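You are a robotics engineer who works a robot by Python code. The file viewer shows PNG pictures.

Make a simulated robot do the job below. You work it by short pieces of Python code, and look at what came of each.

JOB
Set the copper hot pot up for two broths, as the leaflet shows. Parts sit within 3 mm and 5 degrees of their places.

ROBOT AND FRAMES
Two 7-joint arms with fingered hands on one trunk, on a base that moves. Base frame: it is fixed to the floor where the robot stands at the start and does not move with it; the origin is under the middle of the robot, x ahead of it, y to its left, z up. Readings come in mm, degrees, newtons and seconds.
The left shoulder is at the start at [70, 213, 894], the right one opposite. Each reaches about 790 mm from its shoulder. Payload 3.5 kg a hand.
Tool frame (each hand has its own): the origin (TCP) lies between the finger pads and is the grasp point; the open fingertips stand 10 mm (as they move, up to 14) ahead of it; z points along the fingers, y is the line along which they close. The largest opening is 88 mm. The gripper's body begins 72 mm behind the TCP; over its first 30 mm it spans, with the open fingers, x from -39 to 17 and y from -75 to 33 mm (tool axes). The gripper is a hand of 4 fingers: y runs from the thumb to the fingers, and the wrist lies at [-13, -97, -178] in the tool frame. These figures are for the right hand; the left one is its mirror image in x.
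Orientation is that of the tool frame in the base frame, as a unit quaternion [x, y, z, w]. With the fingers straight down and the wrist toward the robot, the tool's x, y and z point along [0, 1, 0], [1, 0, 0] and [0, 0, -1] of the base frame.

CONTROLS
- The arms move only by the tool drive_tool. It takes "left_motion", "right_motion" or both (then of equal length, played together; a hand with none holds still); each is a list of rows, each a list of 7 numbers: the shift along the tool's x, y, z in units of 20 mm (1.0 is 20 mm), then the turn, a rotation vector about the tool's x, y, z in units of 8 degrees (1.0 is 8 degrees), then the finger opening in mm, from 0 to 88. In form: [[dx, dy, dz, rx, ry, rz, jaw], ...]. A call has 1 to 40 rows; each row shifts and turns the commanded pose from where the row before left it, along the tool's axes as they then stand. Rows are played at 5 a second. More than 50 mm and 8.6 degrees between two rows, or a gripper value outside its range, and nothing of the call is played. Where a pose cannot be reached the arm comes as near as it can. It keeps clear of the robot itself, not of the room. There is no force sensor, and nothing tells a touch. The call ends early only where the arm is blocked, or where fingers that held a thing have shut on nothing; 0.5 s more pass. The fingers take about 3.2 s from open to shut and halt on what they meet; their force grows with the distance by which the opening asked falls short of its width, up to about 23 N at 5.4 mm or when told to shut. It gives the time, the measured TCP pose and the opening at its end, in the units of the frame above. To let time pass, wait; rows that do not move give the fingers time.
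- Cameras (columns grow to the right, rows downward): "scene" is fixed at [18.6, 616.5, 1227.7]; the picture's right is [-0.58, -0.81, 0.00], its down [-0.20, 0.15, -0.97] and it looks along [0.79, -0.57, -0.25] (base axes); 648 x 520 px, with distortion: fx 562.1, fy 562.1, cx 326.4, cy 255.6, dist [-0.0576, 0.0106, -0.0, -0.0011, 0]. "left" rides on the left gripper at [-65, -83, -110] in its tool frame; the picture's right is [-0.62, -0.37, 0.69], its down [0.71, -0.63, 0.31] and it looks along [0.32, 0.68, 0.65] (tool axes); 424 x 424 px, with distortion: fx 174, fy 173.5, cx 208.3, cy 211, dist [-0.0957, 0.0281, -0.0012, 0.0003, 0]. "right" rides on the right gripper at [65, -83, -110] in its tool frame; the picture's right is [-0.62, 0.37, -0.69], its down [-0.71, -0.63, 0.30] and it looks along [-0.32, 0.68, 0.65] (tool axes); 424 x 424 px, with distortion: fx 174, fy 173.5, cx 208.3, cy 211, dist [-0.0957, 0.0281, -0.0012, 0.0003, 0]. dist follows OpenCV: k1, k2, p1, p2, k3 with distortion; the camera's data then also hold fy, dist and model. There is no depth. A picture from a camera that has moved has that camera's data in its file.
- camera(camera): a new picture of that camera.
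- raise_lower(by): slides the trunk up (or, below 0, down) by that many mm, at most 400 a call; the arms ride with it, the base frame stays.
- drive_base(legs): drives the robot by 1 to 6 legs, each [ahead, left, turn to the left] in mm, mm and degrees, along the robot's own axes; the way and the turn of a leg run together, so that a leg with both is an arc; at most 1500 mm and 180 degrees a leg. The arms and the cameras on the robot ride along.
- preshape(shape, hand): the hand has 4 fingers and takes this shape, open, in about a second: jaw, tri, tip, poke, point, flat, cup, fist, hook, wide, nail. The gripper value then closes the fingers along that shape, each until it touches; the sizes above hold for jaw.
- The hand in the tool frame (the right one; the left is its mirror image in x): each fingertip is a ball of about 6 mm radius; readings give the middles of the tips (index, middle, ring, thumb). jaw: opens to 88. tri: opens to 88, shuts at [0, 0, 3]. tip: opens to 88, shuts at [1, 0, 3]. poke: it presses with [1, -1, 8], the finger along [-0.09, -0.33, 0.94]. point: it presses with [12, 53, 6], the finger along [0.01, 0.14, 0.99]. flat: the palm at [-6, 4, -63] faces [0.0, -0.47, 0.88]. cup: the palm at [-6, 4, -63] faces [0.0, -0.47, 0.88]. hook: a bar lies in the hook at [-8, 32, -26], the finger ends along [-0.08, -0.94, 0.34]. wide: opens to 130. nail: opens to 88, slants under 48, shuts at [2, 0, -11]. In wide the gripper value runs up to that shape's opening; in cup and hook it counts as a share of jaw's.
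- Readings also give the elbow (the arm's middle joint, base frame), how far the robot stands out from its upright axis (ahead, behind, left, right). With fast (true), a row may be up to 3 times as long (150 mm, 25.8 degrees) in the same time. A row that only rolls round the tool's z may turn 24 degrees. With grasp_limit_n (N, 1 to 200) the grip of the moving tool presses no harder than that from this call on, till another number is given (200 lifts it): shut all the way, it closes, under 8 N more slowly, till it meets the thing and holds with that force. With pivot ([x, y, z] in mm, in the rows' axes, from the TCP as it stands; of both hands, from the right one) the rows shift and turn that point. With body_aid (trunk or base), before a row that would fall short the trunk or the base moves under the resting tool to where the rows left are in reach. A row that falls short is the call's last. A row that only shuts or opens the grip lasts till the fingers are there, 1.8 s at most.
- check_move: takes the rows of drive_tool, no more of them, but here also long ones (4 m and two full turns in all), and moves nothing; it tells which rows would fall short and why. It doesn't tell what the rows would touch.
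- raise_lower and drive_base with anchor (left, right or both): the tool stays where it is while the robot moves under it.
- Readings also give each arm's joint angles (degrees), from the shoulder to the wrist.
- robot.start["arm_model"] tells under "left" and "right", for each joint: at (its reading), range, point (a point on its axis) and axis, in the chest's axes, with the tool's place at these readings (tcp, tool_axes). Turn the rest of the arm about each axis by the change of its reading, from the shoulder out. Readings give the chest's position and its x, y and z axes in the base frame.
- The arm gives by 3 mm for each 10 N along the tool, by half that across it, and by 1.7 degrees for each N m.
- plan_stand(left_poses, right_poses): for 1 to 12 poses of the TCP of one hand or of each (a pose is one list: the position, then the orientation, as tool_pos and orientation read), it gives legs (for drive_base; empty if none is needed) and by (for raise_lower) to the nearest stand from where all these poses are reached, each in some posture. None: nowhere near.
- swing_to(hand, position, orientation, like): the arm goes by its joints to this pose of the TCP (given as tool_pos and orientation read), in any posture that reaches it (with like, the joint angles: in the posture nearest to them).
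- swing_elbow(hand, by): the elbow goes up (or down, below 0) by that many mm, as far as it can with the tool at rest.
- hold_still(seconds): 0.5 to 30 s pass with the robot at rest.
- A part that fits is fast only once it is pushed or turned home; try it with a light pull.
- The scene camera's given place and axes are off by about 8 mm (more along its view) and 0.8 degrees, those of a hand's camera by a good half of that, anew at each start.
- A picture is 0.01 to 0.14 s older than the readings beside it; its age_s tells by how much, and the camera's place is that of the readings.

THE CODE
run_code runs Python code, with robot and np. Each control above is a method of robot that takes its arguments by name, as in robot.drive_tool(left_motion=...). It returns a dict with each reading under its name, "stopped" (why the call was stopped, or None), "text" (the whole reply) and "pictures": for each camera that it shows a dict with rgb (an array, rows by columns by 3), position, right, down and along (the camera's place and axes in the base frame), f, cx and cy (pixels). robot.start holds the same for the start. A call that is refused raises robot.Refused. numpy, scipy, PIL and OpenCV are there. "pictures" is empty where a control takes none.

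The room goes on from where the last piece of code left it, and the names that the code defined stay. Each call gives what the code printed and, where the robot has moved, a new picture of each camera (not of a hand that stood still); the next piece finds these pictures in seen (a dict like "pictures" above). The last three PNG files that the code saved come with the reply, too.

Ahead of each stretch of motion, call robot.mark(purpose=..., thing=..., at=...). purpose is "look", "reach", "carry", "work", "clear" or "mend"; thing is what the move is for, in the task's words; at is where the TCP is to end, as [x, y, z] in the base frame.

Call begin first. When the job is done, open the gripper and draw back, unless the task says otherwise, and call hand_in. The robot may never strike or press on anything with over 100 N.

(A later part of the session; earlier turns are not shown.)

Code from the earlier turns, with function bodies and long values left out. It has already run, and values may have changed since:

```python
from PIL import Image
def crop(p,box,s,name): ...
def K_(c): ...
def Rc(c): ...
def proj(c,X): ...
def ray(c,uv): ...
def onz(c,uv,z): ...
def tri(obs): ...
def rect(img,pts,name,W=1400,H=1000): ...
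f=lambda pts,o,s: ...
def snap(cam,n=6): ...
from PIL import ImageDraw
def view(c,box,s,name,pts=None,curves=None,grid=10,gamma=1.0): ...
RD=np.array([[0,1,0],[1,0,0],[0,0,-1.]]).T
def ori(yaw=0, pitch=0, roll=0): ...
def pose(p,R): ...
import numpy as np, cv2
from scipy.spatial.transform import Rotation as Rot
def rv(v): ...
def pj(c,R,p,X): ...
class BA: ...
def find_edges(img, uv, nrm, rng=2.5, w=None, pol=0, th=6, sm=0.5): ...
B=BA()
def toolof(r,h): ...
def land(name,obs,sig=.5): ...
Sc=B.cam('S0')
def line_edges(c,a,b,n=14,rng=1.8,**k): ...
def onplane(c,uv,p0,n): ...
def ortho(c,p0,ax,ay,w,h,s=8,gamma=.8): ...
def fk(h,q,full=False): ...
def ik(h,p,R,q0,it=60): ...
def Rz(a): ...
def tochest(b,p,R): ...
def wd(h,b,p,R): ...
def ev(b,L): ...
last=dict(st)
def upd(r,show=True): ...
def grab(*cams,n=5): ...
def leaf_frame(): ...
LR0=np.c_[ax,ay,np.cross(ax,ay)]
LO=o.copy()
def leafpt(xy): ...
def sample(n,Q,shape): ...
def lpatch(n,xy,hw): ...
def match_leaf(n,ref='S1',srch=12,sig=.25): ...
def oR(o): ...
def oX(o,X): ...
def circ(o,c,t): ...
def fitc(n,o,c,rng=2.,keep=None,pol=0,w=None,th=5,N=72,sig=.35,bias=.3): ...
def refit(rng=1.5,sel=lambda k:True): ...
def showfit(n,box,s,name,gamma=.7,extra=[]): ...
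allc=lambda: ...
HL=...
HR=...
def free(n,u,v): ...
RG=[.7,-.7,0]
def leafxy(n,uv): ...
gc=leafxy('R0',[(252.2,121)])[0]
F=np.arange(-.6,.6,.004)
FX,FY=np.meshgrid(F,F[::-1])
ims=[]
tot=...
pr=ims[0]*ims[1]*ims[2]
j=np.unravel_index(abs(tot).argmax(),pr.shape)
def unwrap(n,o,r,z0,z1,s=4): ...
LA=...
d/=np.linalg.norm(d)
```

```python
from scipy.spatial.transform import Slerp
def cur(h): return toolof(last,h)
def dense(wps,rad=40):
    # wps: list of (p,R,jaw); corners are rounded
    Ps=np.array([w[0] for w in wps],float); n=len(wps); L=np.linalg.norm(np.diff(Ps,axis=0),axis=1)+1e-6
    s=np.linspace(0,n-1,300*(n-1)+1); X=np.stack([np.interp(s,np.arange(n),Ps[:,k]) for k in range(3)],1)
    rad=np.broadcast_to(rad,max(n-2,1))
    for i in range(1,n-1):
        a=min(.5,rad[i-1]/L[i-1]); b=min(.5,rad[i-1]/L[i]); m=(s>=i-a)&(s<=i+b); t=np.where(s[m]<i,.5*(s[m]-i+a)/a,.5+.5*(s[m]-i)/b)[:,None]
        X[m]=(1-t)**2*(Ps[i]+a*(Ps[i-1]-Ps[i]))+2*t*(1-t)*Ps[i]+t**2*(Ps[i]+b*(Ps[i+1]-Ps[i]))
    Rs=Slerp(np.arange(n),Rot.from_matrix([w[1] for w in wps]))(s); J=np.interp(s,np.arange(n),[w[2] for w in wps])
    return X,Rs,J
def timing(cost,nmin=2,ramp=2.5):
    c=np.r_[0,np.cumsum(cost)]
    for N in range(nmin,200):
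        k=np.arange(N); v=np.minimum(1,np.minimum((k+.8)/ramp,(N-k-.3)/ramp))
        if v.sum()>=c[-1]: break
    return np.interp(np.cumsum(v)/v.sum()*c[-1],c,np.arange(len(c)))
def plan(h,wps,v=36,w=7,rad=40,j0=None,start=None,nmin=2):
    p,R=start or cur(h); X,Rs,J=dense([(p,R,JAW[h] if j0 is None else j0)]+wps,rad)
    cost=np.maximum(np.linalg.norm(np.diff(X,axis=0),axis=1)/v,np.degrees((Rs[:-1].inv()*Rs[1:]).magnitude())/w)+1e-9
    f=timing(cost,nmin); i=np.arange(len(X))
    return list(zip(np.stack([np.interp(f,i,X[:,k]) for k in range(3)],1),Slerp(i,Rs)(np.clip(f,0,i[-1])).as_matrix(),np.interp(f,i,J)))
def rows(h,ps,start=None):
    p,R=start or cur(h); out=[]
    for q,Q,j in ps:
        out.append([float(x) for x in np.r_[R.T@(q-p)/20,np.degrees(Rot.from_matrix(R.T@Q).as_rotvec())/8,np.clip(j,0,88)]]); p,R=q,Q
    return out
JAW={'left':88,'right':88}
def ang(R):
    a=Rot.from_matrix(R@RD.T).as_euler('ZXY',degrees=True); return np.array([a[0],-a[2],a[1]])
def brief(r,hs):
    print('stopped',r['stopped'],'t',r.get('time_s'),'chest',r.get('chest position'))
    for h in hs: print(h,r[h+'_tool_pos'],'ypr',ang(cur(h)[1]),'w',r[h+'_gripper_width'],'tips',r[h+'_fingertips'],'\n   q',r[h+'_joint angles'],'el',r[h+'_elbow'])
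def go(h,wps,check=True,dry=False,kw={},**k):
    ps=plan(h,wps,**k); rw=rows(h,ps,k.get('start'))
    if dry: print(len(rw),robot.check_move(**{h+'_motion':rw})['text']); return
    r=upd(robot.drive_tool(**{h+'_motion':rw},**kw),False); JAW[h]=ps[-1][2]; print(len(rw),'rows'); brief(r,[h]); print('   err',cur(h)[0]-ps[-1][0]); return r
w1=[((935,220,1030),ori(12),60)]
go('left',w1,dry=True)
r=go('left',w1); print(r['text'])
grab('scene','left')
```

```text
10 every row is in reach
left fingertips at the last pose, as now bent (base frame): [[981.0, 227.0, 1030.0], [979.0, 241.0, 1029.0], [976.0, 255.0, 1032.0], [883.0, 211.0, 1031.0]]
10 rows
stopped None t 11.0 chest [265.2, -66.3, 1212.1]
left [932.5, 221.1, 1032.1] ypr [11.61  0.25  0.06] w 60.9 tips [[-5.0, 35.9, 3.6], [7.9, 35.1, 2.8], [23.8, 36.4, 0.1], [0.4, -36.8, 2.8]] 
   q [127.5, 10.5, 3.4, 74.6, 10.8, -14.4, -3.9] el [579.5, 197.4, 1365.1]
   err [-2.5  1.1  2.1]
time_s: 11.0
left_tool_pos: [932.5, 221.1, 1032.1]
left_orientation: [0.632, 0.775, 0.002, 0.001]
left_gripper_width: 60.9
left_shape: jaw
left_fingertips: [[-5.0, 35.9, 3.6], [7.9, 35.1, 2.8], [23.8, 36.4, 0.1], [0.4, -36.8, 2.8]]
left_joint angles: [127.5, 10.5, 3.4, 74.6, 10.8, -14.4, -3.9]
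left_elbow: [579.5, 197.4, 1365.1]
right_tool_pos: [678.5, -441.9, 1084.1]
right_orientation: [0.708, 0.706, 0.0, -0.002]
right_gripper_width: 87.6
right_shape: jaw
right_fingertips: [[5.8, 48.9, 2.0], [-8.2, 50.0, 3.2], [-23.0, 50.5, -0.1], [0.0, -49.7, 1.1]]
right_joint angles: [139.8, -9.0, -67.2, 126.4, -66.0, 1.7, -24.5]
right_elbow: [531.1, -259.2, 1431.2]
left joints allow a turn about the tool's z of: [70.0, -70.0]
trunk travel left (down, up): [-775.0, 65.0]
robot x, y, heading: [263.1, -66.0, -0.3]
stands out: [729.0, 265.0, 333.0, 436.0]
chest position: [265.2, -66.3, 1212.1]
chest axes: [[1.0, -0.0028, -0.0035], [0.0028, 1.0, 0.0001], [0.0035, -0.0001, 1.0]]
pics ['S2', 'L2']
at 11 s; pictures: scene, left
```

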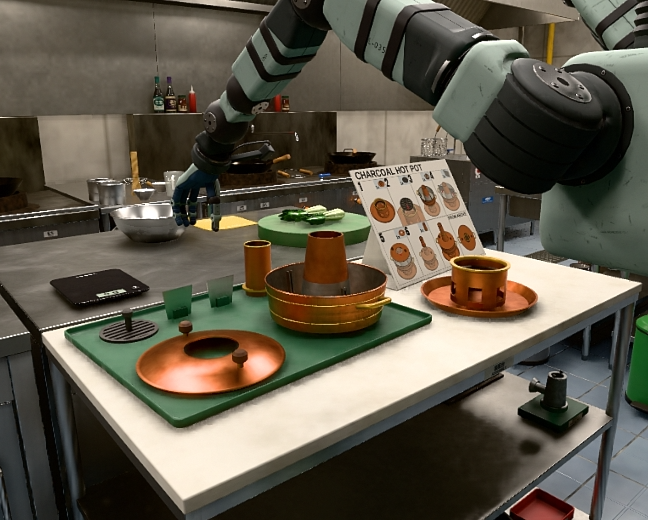

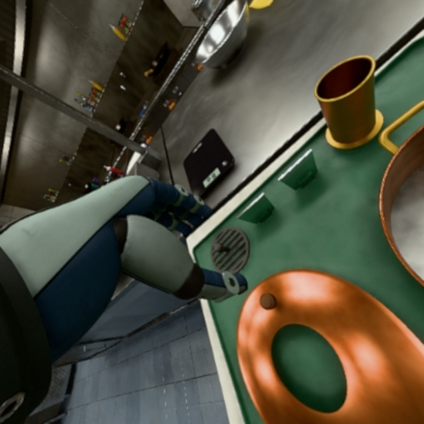

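```python
def shift(a,b,box):
    A=cv2.cvtColor(a[box[1]:box[3],box[0]:box[2]],cv2.COLOR_RGB2GRAY).astype(np.float32);Bb=cv2.cvtColor(b[box[1]:box[3],box[0]:box[2]],cv2.COLOR_RGB2GRAY).astype(np.float32)
    cc,Wm=cv2.findTransformECC(A,Bb,np.eye(2,3,dtype=np.float32),cv2.MOTION_TRANSLATION,(3,100,1e-6),None,3); return Wm[:,2],round(cc,3)
print(shift(B.pics['S1']['c']['rgb'],B.pics['S2']['c']['rgb'],(612,70,646,180)),shift(B.pics['S1']['c']['rgb'],B.pics['S2']['c']['rgb'],(590,0,646,45)))
r=upd(robot.drive_base(legs=[[-22,44,-62]],anchor='left'))
grab('scene','left')
```

```text
(array([0.15, 1.01], dtype=float32), 0.98) (array([ 0.09, -0.38], dtype=float32), 0.983)
stopped None
time_s: 20.2
left_tool_pos: [933.8, 217.5, 1031.6]
left_orientation: [0.631, 0.775, 0.0, -0.001]
left_gripper_width: 60.9
left_fingertips: [[-5.0, 35.9, 3.6], [7.9, 35.1, 2.8], [23.8, 36.4, 0.1], [0.4, -36.8, 2.8]]
left_joint angles: [170.2, 38.5, -97.4, 105.8, -24.5, 0.9, -9.1]
left_elbow: [683.4, 81.8, 1422.0]
right_tool_pos: [127.9, -563.9, 1084.3]
right_orientation: [0.971, 0.238, -0.001, -0.001]
right_gripper_width: 87.6
right_fingertips: [[5.8, 48.9, 2.0], [-8.2, 50.0, 3.2], [-23.0, 50.5, -0.1], [0.0, -49.7, 1.1]]
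right_joint angles: [139.6, -9.0, -67.0, 126.0, -65.8, 1.8, -24.0]
right_elbow: [215.9, -350.2, 1429.9]
trunk travel left (down, up): [-776.0, 64.0]
robot x, y, heading: [265.6, -17.1, -62.6]
stands out: [483.0, 265.0, 765.0, 435.0]
chest position: [267.9, -20.4, 1213.5]
pics ['S3', 'L3']
at 20 s; pictures: scene, right, left
```

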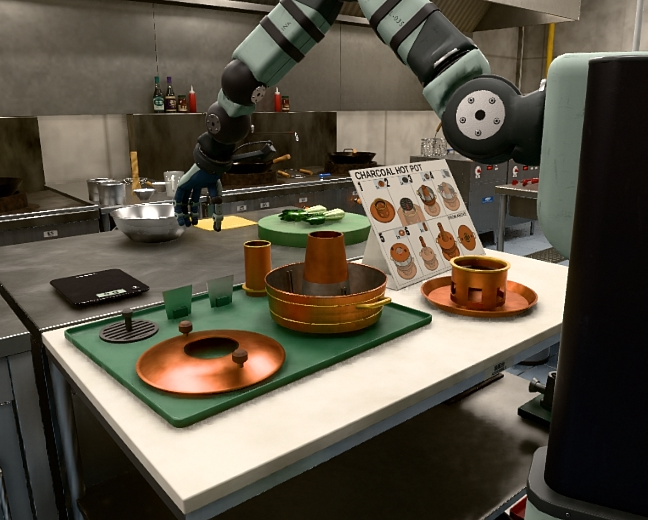

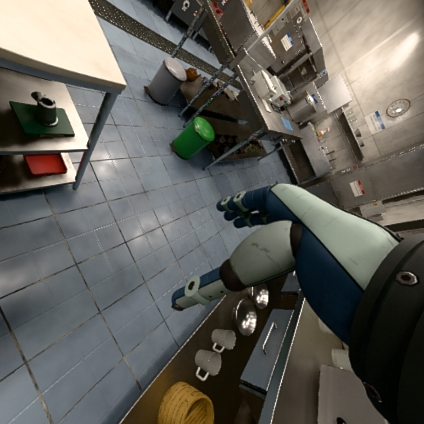

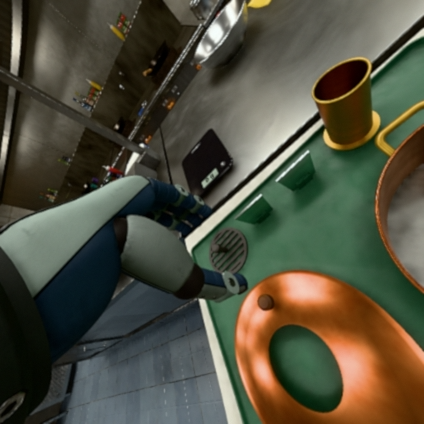

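```python
def setnoise(a=.12,t=.6):
    for n in B.v:
        if n.startswith('n_'): B.pri[n]=(np.zeros(6),np.array([a]*3+[t]*3))
setnoise()
for n in('L2','L3'):
    fitc(n,'ext','ex_in',pol=1,rng=3)
    fitc(n,'lid','lid_out',pol=-1,w=RG,rng=3,keep=lambda u,v,a:~((u<252)&(v<298)),N=120,sig=.6)
    fitc(n,'lid','lid_in',pol=1,w=[1,0,0],rng=3)
    fitc(n,'pot','rim_in',pol=1,rng=2.5,N=120,th=3,sig=.5)
    fitc(n,'grate','gr_out',pol=-1,w=RG,rng=3,keep=lambda u,v,a:(v<266)&(abs(a)>75),th=2,sig=.5)
B.solve(8); refit(); B.solve(8)
B.show('c_scene','c_left','c_right','stand','pot','ext','lid','grate','gr_out',*[n for n in B.v if n.startswith('n_')]); B.report()
showfit('L2',(190,40,424,424),3.3,'a.png'); view(B.cam('L3'),(200,140,325,320),7,'b.png',gamma=.6)
view(B.cam('S3'),(160,160,240,240),12,'c.png',gamma=.6,pts=B.proj('S3',B.tool('L3')[0]+np.array(last['left_fingertips'])@B.tool('L3')[1].T))
```

```text
c_scene [ 0.3  -0.35 -0.36 -0.1   1.25 -5.39] +- [0.05 0.1  0.04 1.7  1.19 2.28]
c_left [ 0.55  0.11  0.42 -0.16  0.57  7.78] +- [0.1  0.08 0.09 1.09 2.11 1.19]
c_right [ 0.36  0.31 -0.13 -3.56 -0.09 -2.65] +- [0.12 0.1  0.11 1.76 1.37 2.06]
stand [ 759.35 -334.27  905.49    0.     -0.     -0.  ] +- [1.99 1.96 1.12 0.01 0.01 0.  ]
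pot [865.45   0.1  995.18  -0.     0.    -0.  ] +- [1.94 1.7  1.03 0.01 0.01 0.  ]
ext [1079.3    31.39  940.48   -0.      0.     -0.  ] +- [2.2  1.78 1.13 0.01 0.01 0.  ]
lid [814.57 270.45 831.14   0.     0.     0.  ] +- [1.9  1.52 1.17 0.01 0.01 0.  ]
grate [1024.82  342.24  829.      0.     -0.     -0.  ] +- [2.17 1.66 1.28 0.01 0.01 0.  ]
gr_out [53.  0.] +- [0.46 0.  ]
n_L0 [ 0.09 -0.04  0.03 -0.   -0.07 -0.35] +- [0.07 0.08 0.07 0.5  0.5  0.42]
n_R0 [-0.03  0.02 -0.02 -0.47  0.5   0.24] +- [0.09 0.09 0.09 0.51 0.51 0.5 ]
n_L1 [-0.01  0.04  0.14  0.68  0.18  0.08] +- [0.07 0.08 0.07 0.42 0.42 0.35]
n_R1 [ 0.03  0.    0.    0.4  -0.42 -0.29] +- [0.09 0.09 0.09 0.51 0.5  0.5 ]
n_L2 [-0.05 -0.02 -0.04 -0.2   0.39  0.28] +- [0.09 0.09 0.07 0.44 0.43 0.35]
n_L3 [-0.04  0.   -0.08 -0.39 -0.6   0.05] +- [0.09 0.09 0.07 0.44 0.43 0.35]
at 20 s; pictures: a.png, b.png, c.png
```

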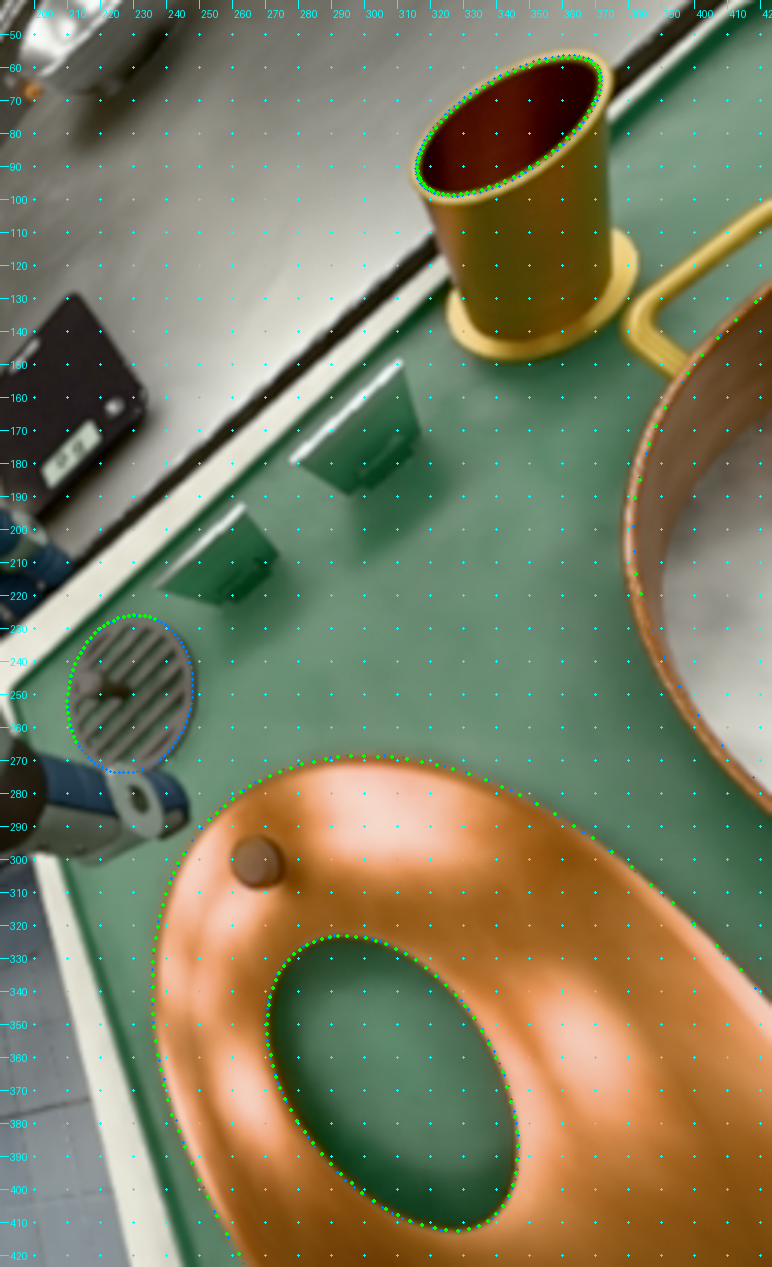

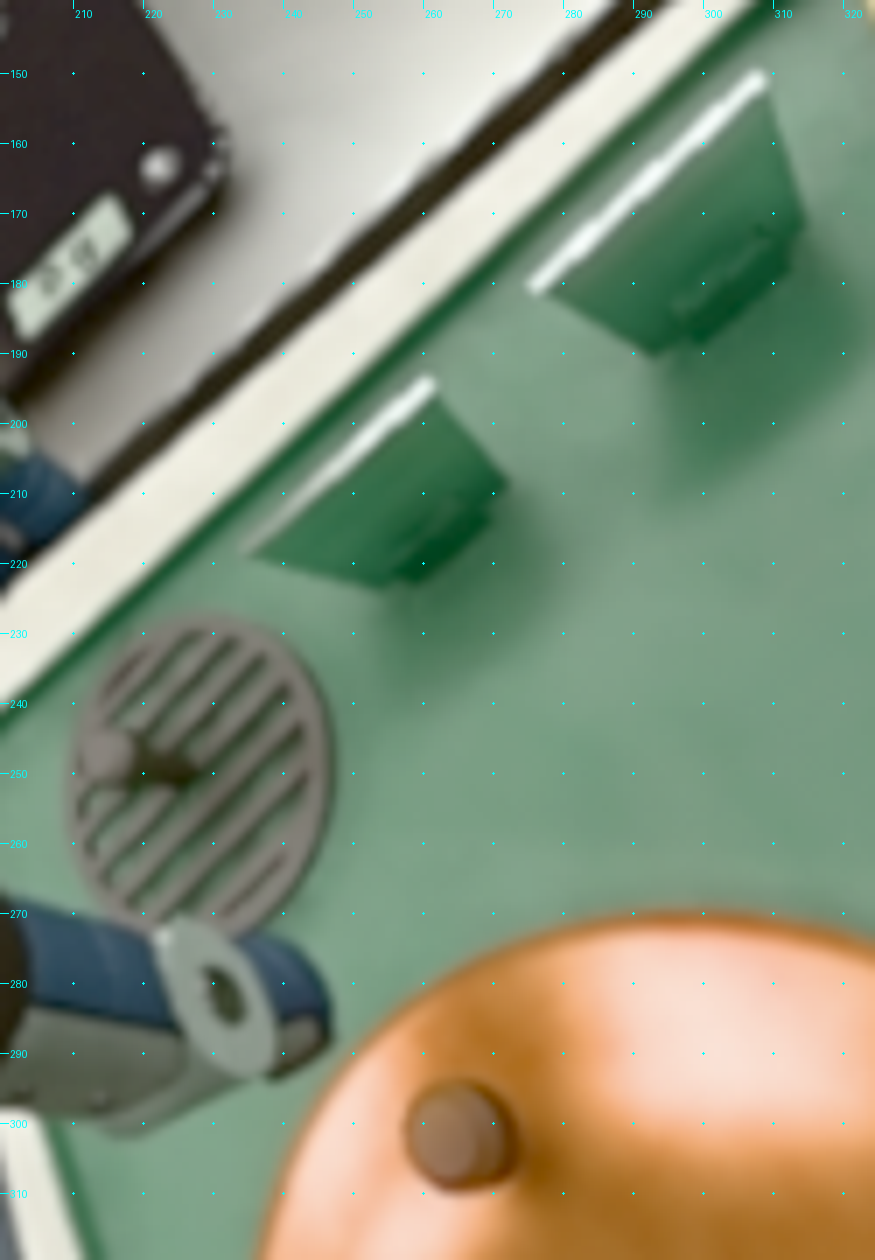

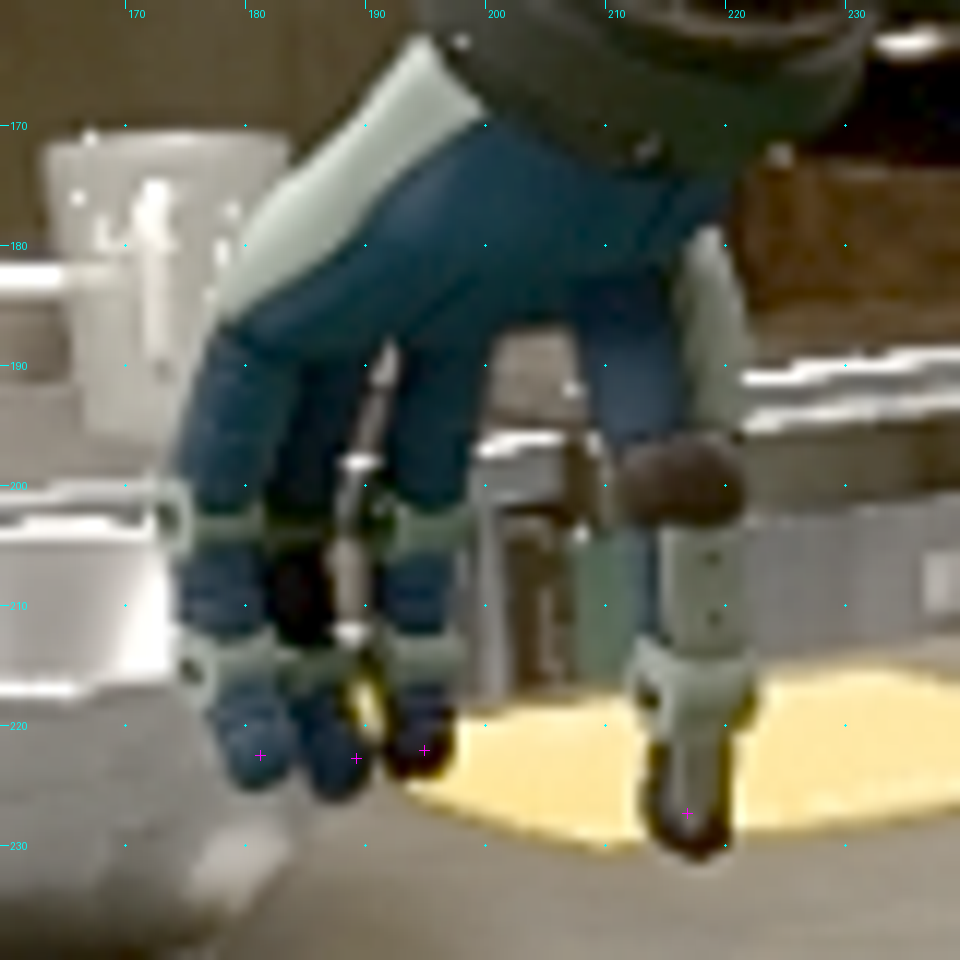

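```python
Rg=ori(20); g=B.v['grate'][:3]; pg=np.array([g[0],g[1],863.5])-1.5*Rg[:,0]
w=[(pg+[-8,-8,70],Rg,46),(pg+[0,0,26],Rg,42)]
go('left',w+[(pg,Rg,42)],dry=True)
r=go('left',w)
grab('scene','left')
def tipsW(n,h='left'): p,R=B.tool(n); return p+np.array(B.pics[n]['read'][h+'_fingertips'])@R.T
t=np.linspace(0,2*np.pi,90)
view(B.cam('L4'),(160,130,360,330),6,'a.png',gamma=.6,curves=[circ('grate','gr_out',t)],pts=B.proj('L4',tipsW('L4')))
view(B.cam('S4'),(85,260,175,350),11,'b.png',gamma=.6,pts=B.proj('S4',tipsW('L4')))
```

```text
9 every row is in reach
left fingertips at the last pose, as now bent (base frame): [[1060.0, 348.0, 859.0], [1055.0, 361.0, 860.0], [1051.0, 375.0, 863.0], [991.0, 328.0, 860.0]]
8 rows
stopped None t 22.2 chest [266.7, -19.9, 1211.9]
left [1026.3, 340.3, 890.5] ypr [19.95 -0.13  0.19] w 41.5 tips [[-5.8, 27.0, 3.8], [9.0, 26.9, 3.1], [23.3, 28.2, 0.1], [-0.7, -27.3, 2.4]] 
   q [151.7, 83.3, -97.3, 46.6, -32.6, -4.9, 20.4] el [744.9, 156.2, 1215.9]
   err [ 0.97 -0.53  1.  ]
pics ['S4', 'L4']
at 22 s; pictures: scene, left, a.png, b.png
```

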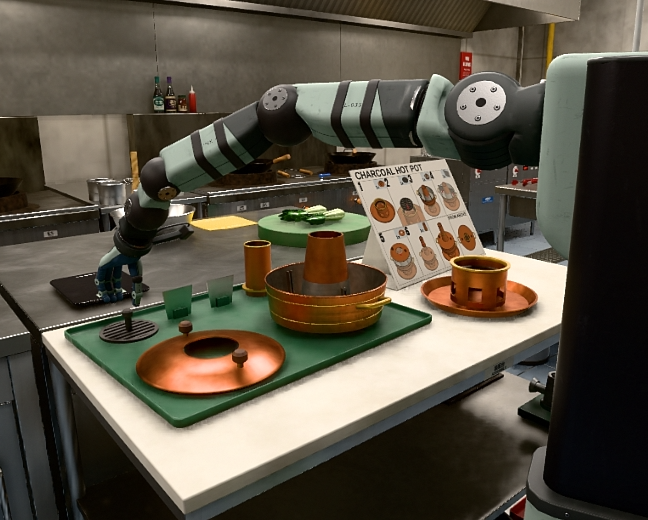

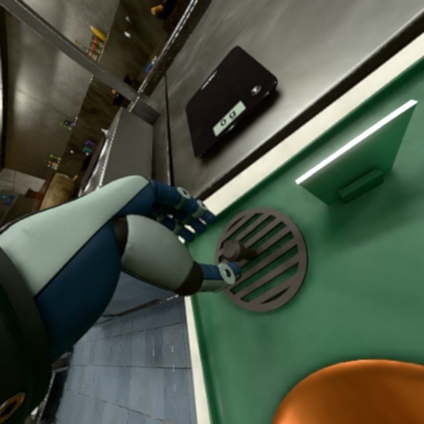

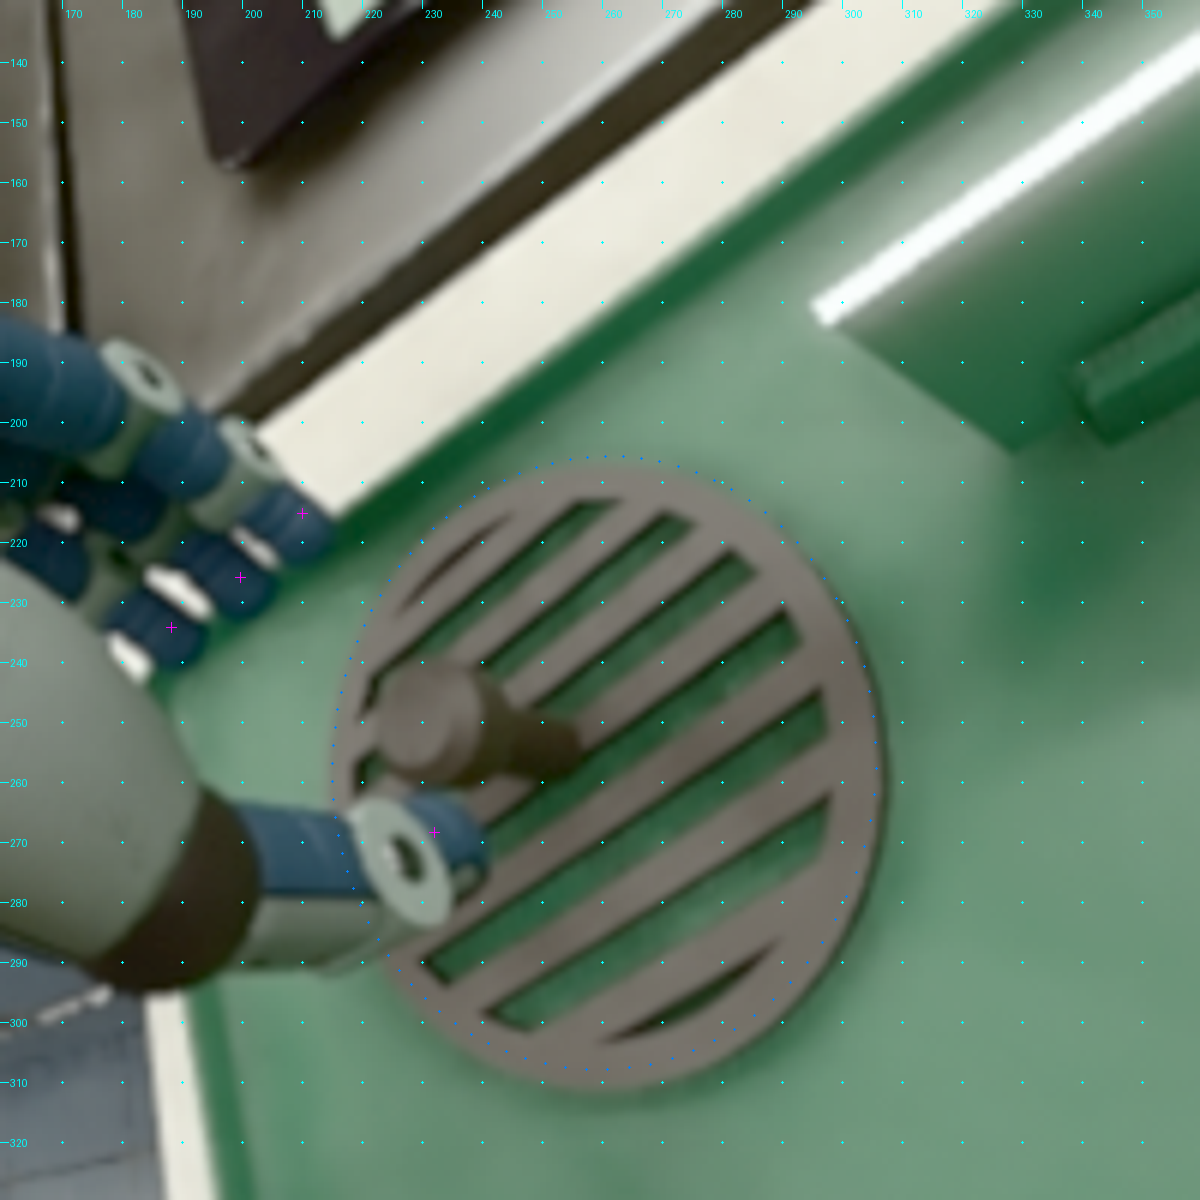

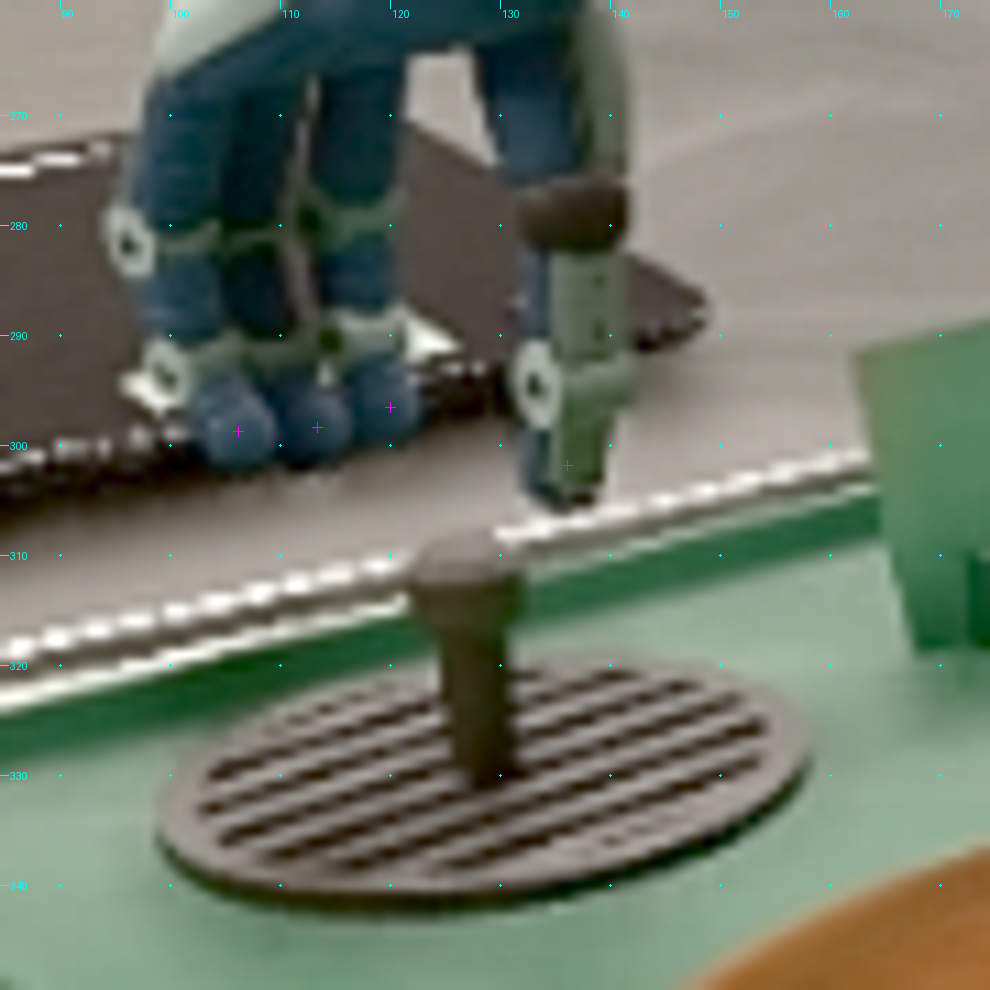

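```python
def tipobs(n,nl,uv,sig,h='left',idx=[0,1,2,3]):
    tp=np.array(B.pics[nl]['read'][h+'_fingertips'])[idx]
    B.pt('tips'+h,n,['n_'+nl],lambda:B.tool(nl)[0]+tp@B.tool(nl)[1].T,uv,sig)
tipobs('L4','L4',[(208.8,217.2),(199.3,226.6),(187.6,235.2),(232,270.3)],1.0)
tipobs('S4','L4',[(119.3,296.4),(112.8,298.3),(106,298.8),(135.6,302.2)],.7)
tipobs('S3','L3',[(194.3,221.3),(187.5,223.3),(181,222.2),(217,227.5)],.8)
fitc('L4','grate','gr_out',pol=-1,w=RG,rng=5,keep=lambda u,v,a:~((u<235)&(v>258)&(v<292))&(abs(a)>70),th=2,sig=.5)
fitc('L4','lid','lid_out',pol=-1,w=RG,rng=5,N=160,sig=.8)
B.add('gr_knob',[9,39],[1,5])
for n,uv in dict(S4=(126.9,310.3),L4=(230.3,249.5),L3=(214.6,247.7)).items(): B.pt('gknob',n,['grate','gr_knob'],lambda:oX('grate',[0,0,B.v['gr_knob'][1]]),uv,.6)
land('d1L',dict(S0=(161.9,291.2),L3=(234.3,218.4),L4=(296,182.3)),.6)
land('d1R',dict(S0=(191.1,283.8),L3=(261.3,193.9),L4=(415.5,101.3)),.7)
land('d2L',dict(S0=(205.7,280),L3=(275.3,181.2),L2=(277.5,179.8)),.7)
land('d2R',dict(S0=(233,273.9),L3=(308.5,150.3),L2=(311,149.3)),.7)
B.solve(8); refit(); B.solve(8)
B.show('c_scene','c_left','c_right','stand','pot','ext','lid','grate','gr_out','gr_knob','d1L','d1R','d2L','d2R',*[n for n in B.v if n.startswith('n_')]); B.report()
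showfit('L4',(190,80,424,424),3.6,'a.png')
ortho(B.cam('L4'),B.v['grate'][:3],[0,-1,0],[1,0,0],130,130,8).save('b.png')
m=(B.v['d1L']+B.v['d1R'])/2
ortho(B.cam('L4'),m,[0,-1,0],[1,0,0],90,60,14).save('c.png')
```

```text
c_scene [ 0.32 -0.25 -0.33  2.1   0.62 -3.33] +- [0.05 0.07 0.04 1.37 1.   1.23]
c_left [ 0.67  0.16  0.46  0.55 -0.93  7.91] +- [0.08 0.07 0.08 0.4  0.47 0.57]
c_right [ 0.31  0.35 -0.07 -2.55 -0.36 -1.2 ] +- [0.12 0.1  0.1  1.07 1.05 1.06]
stand [ 760.57 -334.76  905.49    0.     -0.      0.  ] +- [0.93 0.84 0.61 0.01 0.01 0.  ]
pot [865.96  -0.55 995.12  -0.     0.    -0.  ] +- [0.62 0.51 0.49 0.01 0.01 0.  ]
ext [1079.68   31.17  940.38    0.      0.      0.  ] +- [0.78 0.56 0.56 0.01 0.01 0.  ]
lid [814.4  269.44 831.49   0.     0.    -0.  ] +- [0.55 0.43 0.56 0.01 0.01 0.  ]
grate [1023.86  341.63  829.68    0.     -0.     -0.  ] +- [0.57 0.48 0.67 0.01 0.01 0.  ]
gr_out [53.38  0.  ] +- [0.29 0.  ]
gr_knob [ 9.   37.63] +- [1.   0.74]
d1L [1041.95  266.47  885.07] +- [1.1  0.58 1.38]
d1R [1050.14  200.47  884.58] +- [1.21 0.84 1.44]
d2L [1052.86  168.2   887.14] +- [1.75 0.84 1.79]
d2R [1062.03  101.33  886.19] +- [1.99 0.92 2.04]
n_L0 [ 0.07 -0.07  0.02  0.04 -0.25 -0.35] +- [0.07 0.08 0.07 0.47 0.48 0.41]
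n_R0 [-0.03  0.02 -0.02 -0.43  0.29  0.31] +- [0.09 0.09 0.09 0.5  0.5  0.5 ]
n_L1 [-0.03  0.03  0.14  0.69  0.59  0.06] +- [0.07 0.08 0.06 0.38 0.38 0.33]
n_R1 [ 0.03  0.    0.01  0.39 -0.24 -0.35] +- [0.09 0.09 0.09 0.5  0.49 0.5 ]
n_L2 [-0.01  0.02 -0.   -0.75  0.54  0.49] +- [0.08 0.09 0.06 0.34 0.34 0.3 ]
n_L3 [-0.    0.02 -0.04 -1.03 -0.41  0.24] +- [0.08 0.08 0.06 0.34 0.33 0.29]
n_L4 [-0.02 -0.02 -0.03  0.19 -0.09 -0.07] +- [0.09 0.09 0.08 0.23 0.23 0.23]
at 22 s; pictures: a.png, b.png, c.png
```

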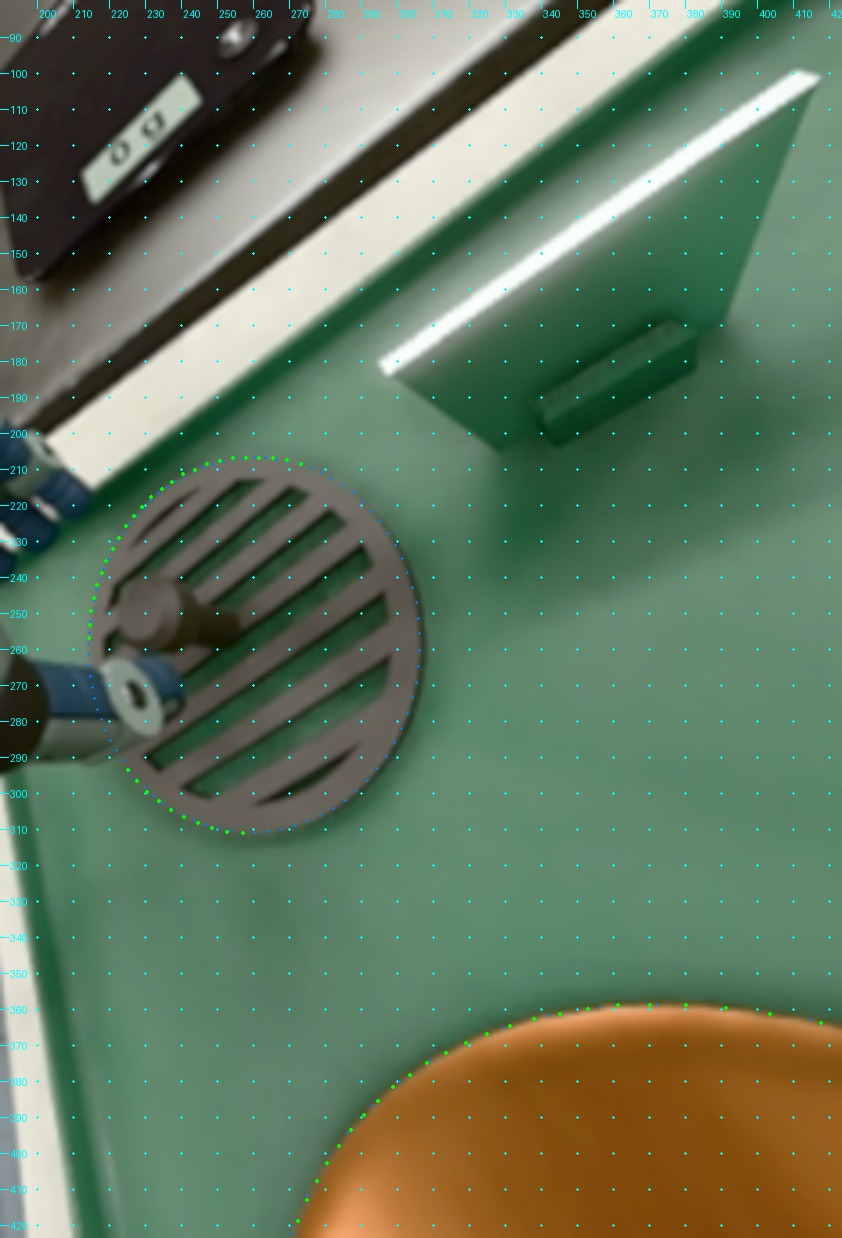

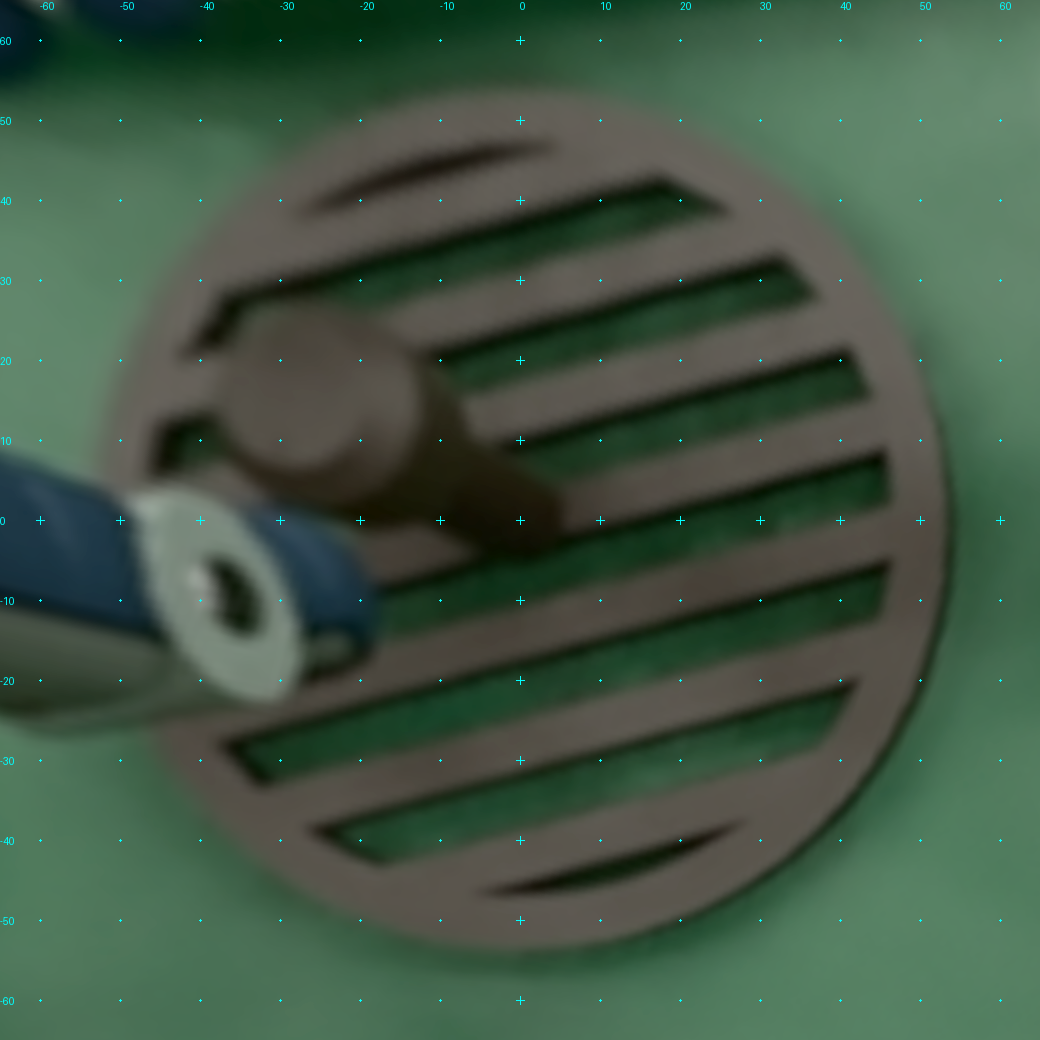

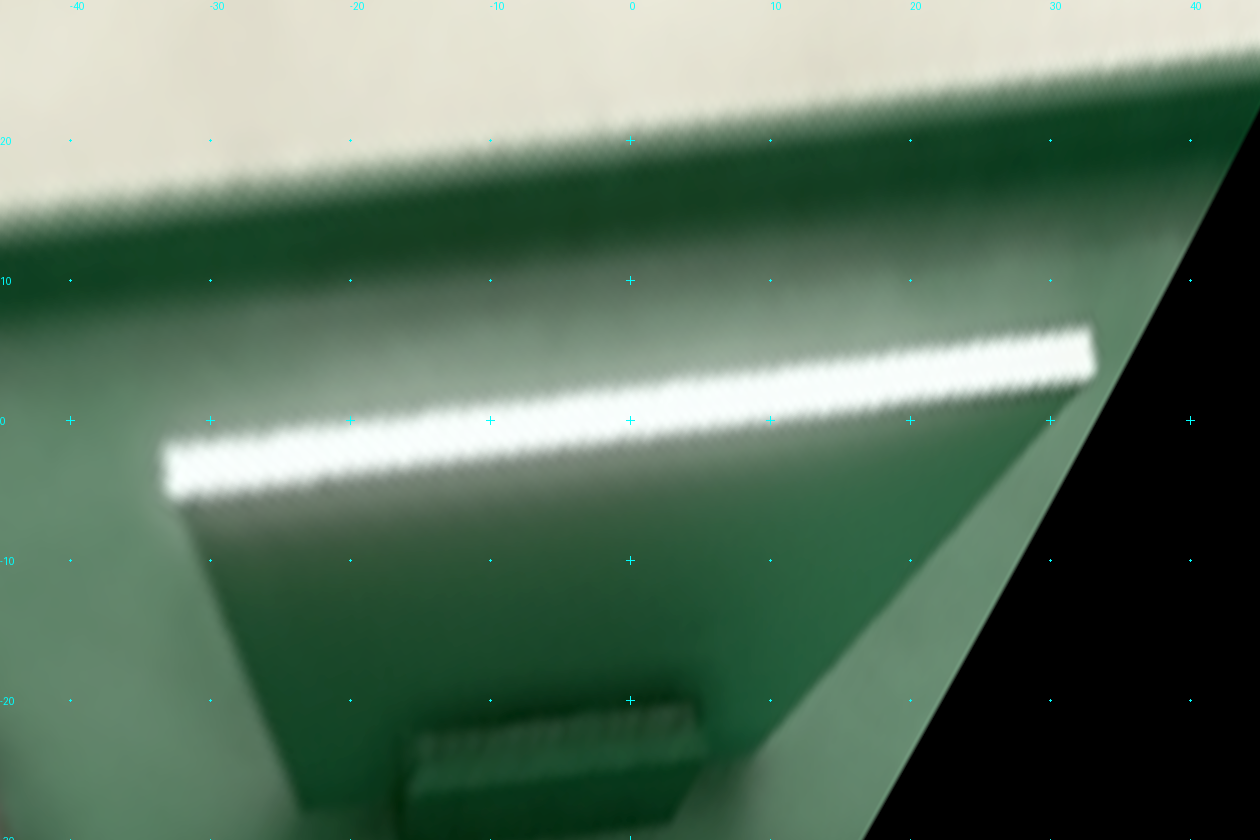

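```python
g=B.v['grate'][:3]; pg=np.array([g[0],g[1],863.3])-1.5*Rg[:,0]
def run(h,ps,extra=[],**kw):
    rw=rows(h,ps)+[[0,0,0,0,0,0,float(j)] for j in extra]
    r=upd(robot.drive_tool(**{h+'_motion':rw},**kw),False); JAW[h]=rw[-1][6]; print(len(rw),'rows'); brief(r,[h])
    if ps: print('   err',cur(h)[0]-ps[-1][0])
    return r
r=run('left',plan('left',[(pg,Rg,34)],v=14),[0],grasp_limit_n=12)
print(r['text'].split('right_tool')[0])
grab('scene','left')
view(B.cam('L5'),(160,170,320,330),6,'a.png',gamma=.6,curves=[circ('grate','gr_out',t)],pts=B.proj('L5',tipsW('L5')))
view(B.cam('S5'),(85,270,175,350),11,'b.png',gamma=.6,pts=B.proj('S5',tipsW('L5')))
```

```text
5 rows
stopped None t 25.6 chest [266.8, -19.8, 1211.8]
left [1021.9, 340.8, 861.9] ypr [19.95  0.04 -0.25] w 15.7 tips [[-6.0, 11.9, 3.6], [9.5, 13.3, 2.2], [22.8, 8.6, -0.1], [-0.2, -13.3, 2.0]] 
   q [152.4, 87.0, -94.0, 44.5, -29.5, -4.5, 17.6] el [745.5, 161.2, 1201.9]
   err [-2.47  0.58 -1.4 ]
time_s: 25.6
left_tool_pos: [1021.9, 340.8, 861.9]
left_orientation: [0.574, 0.819, -0.001, 0.002]
left_gripper_width: 15.7
left_shape: jaw
left_fingertips: [[-6.0, 11.9, 3.6], [9.5, 13.3, 2.2], [22.8, 8.6, -0.1], [-0.2, -13.3, 2.0]]
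left_joint angles: [152.4, 87.0, -94.0, 44.5, -29.5, -4.5, 17.6]
left_elbow: [745.5, 161.2, 1201.9]

pics ['S5', 'L5']
at 26 s; pictures: scene, left, a.png, b.png
```

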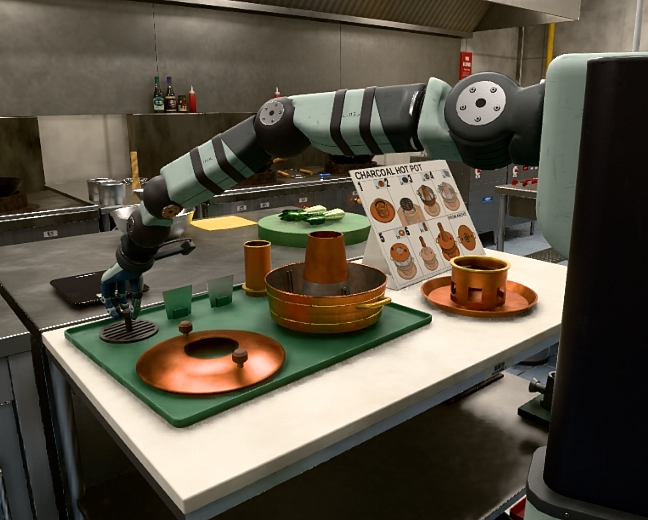

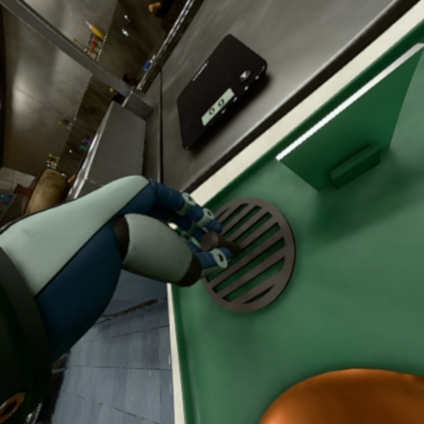

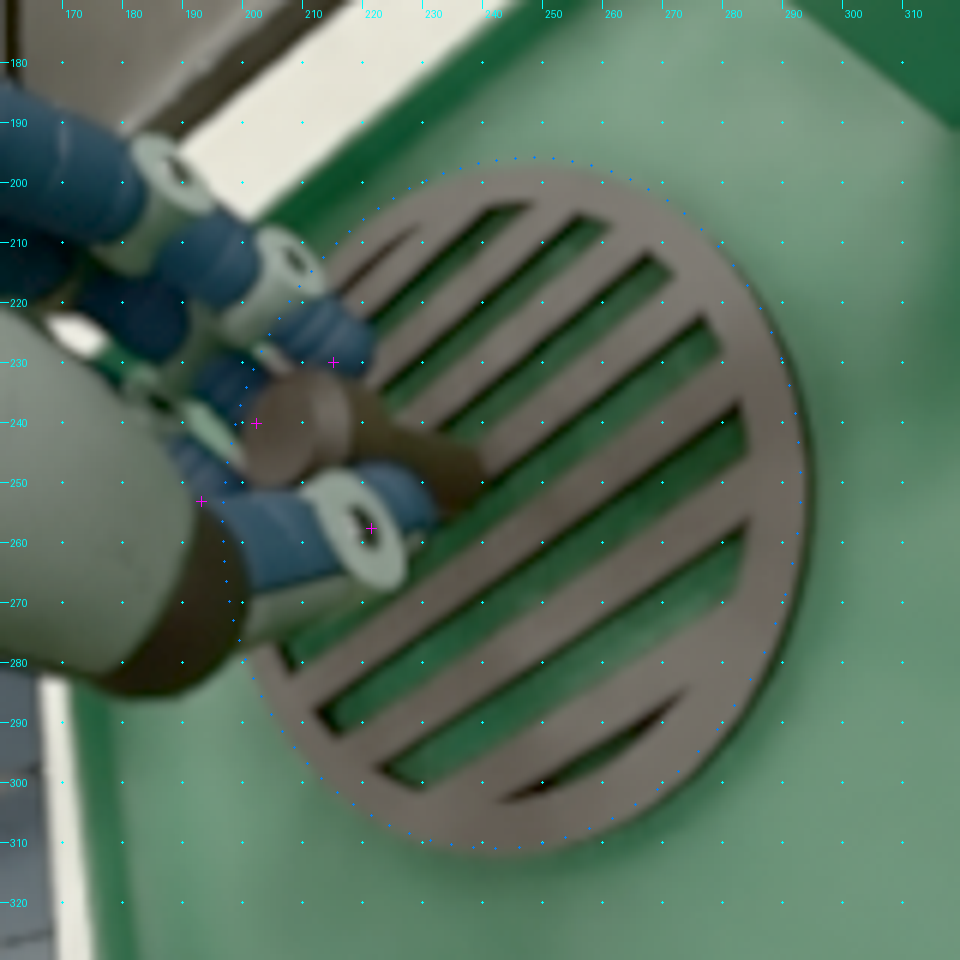

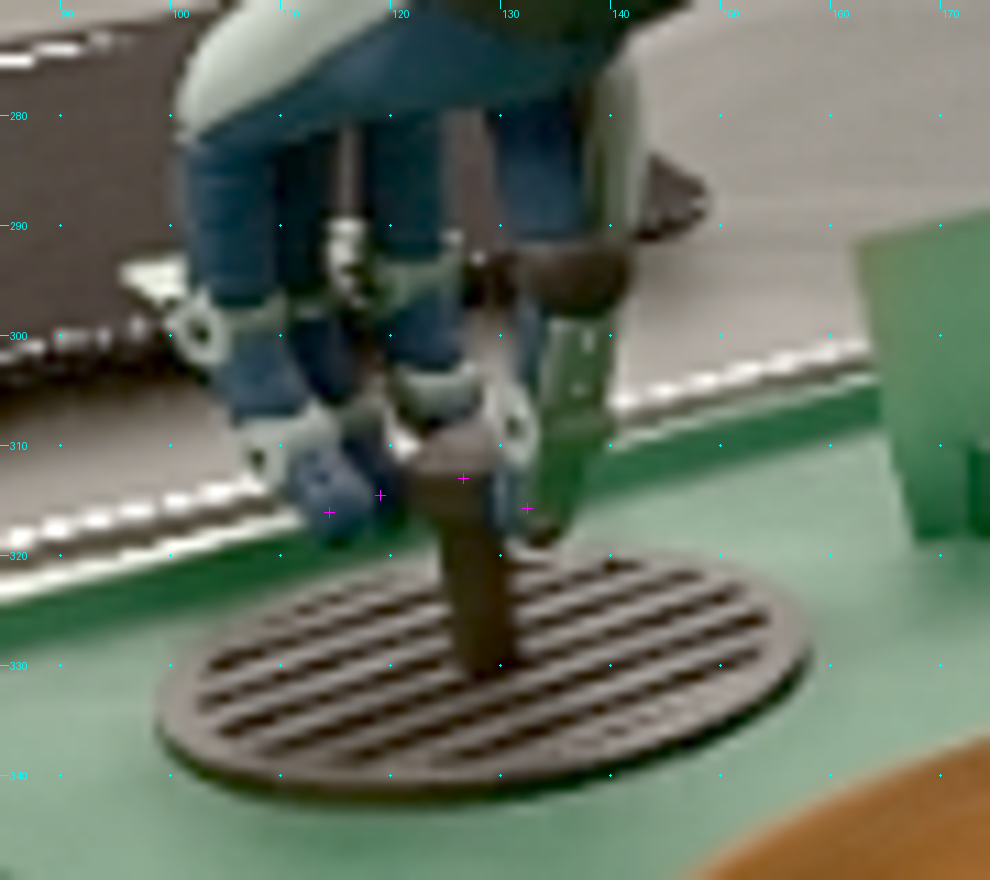

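```python
robot.mark(purpose='carry',thing='grate',at=[760.5,-336,918])
p,R=cur('left')
r=run('left',plan('left',[(p+[0,0,45],R,0),(p+[-12,-18,100],ori(19),0)],v=30))
grab('scene','left')
def held(o,src,n0,n1,h='left',sig=[5,5,5,5,5,.001]):
    p0,R0_=B.tool(n0);p1,R1_=B.tool(n1); D=R1_@R0_.T; Ro=D@oR(src); z=Ro[:,2]; tl=np.degrees([-z[1],z[0]]); Y=rv([tl[0],tl[1],0]).T@Ro
    B.add(o,np.r_[p1+D@(B.v[src][:3]-p0),tl,np.degrees(np.arctan2(Y[1,0],Y[0,0]))],sig)
setnoise(.12,.7)
held('grate6','grate','L5','L6')
view(B.cam('L6'),(160,170,320,330),6,'a.png',gamma=.6,curves=[circ('grate6','gr_out',t)],pts=B.proj('L6',tipsW('L6')))
view(B.cam('S6'),(90,210,180,300),11,'b.png',gamma=.6,curves=[circ('grate6','gr_out',t)],pts=B.proj('S6',tipsW('L6')))
```

```text
6 rows
stopped None t 27.2 chest [267.2, -19.7, 1211.8]
left [1010.9, 323.8, 960.3] ypr [19.38  0.23 -0.12] w 14.9 tips [[-4.5, 12.5, 3.2], [9.3, 12.7, 3.3], [22.8, 8.6, -0.1], [-0.2, -13.3, 2.0]] 
   q [148.0, 68.9, -102.4, 63.7, -41.1, 0.0, 21.4] el [755.0, 117.6, 1283.6]
   err [ 1.   1.  -1.6]
pics ['S6', 'L6']
at 27 s; pictures: scene, left, a.png, b.png
```

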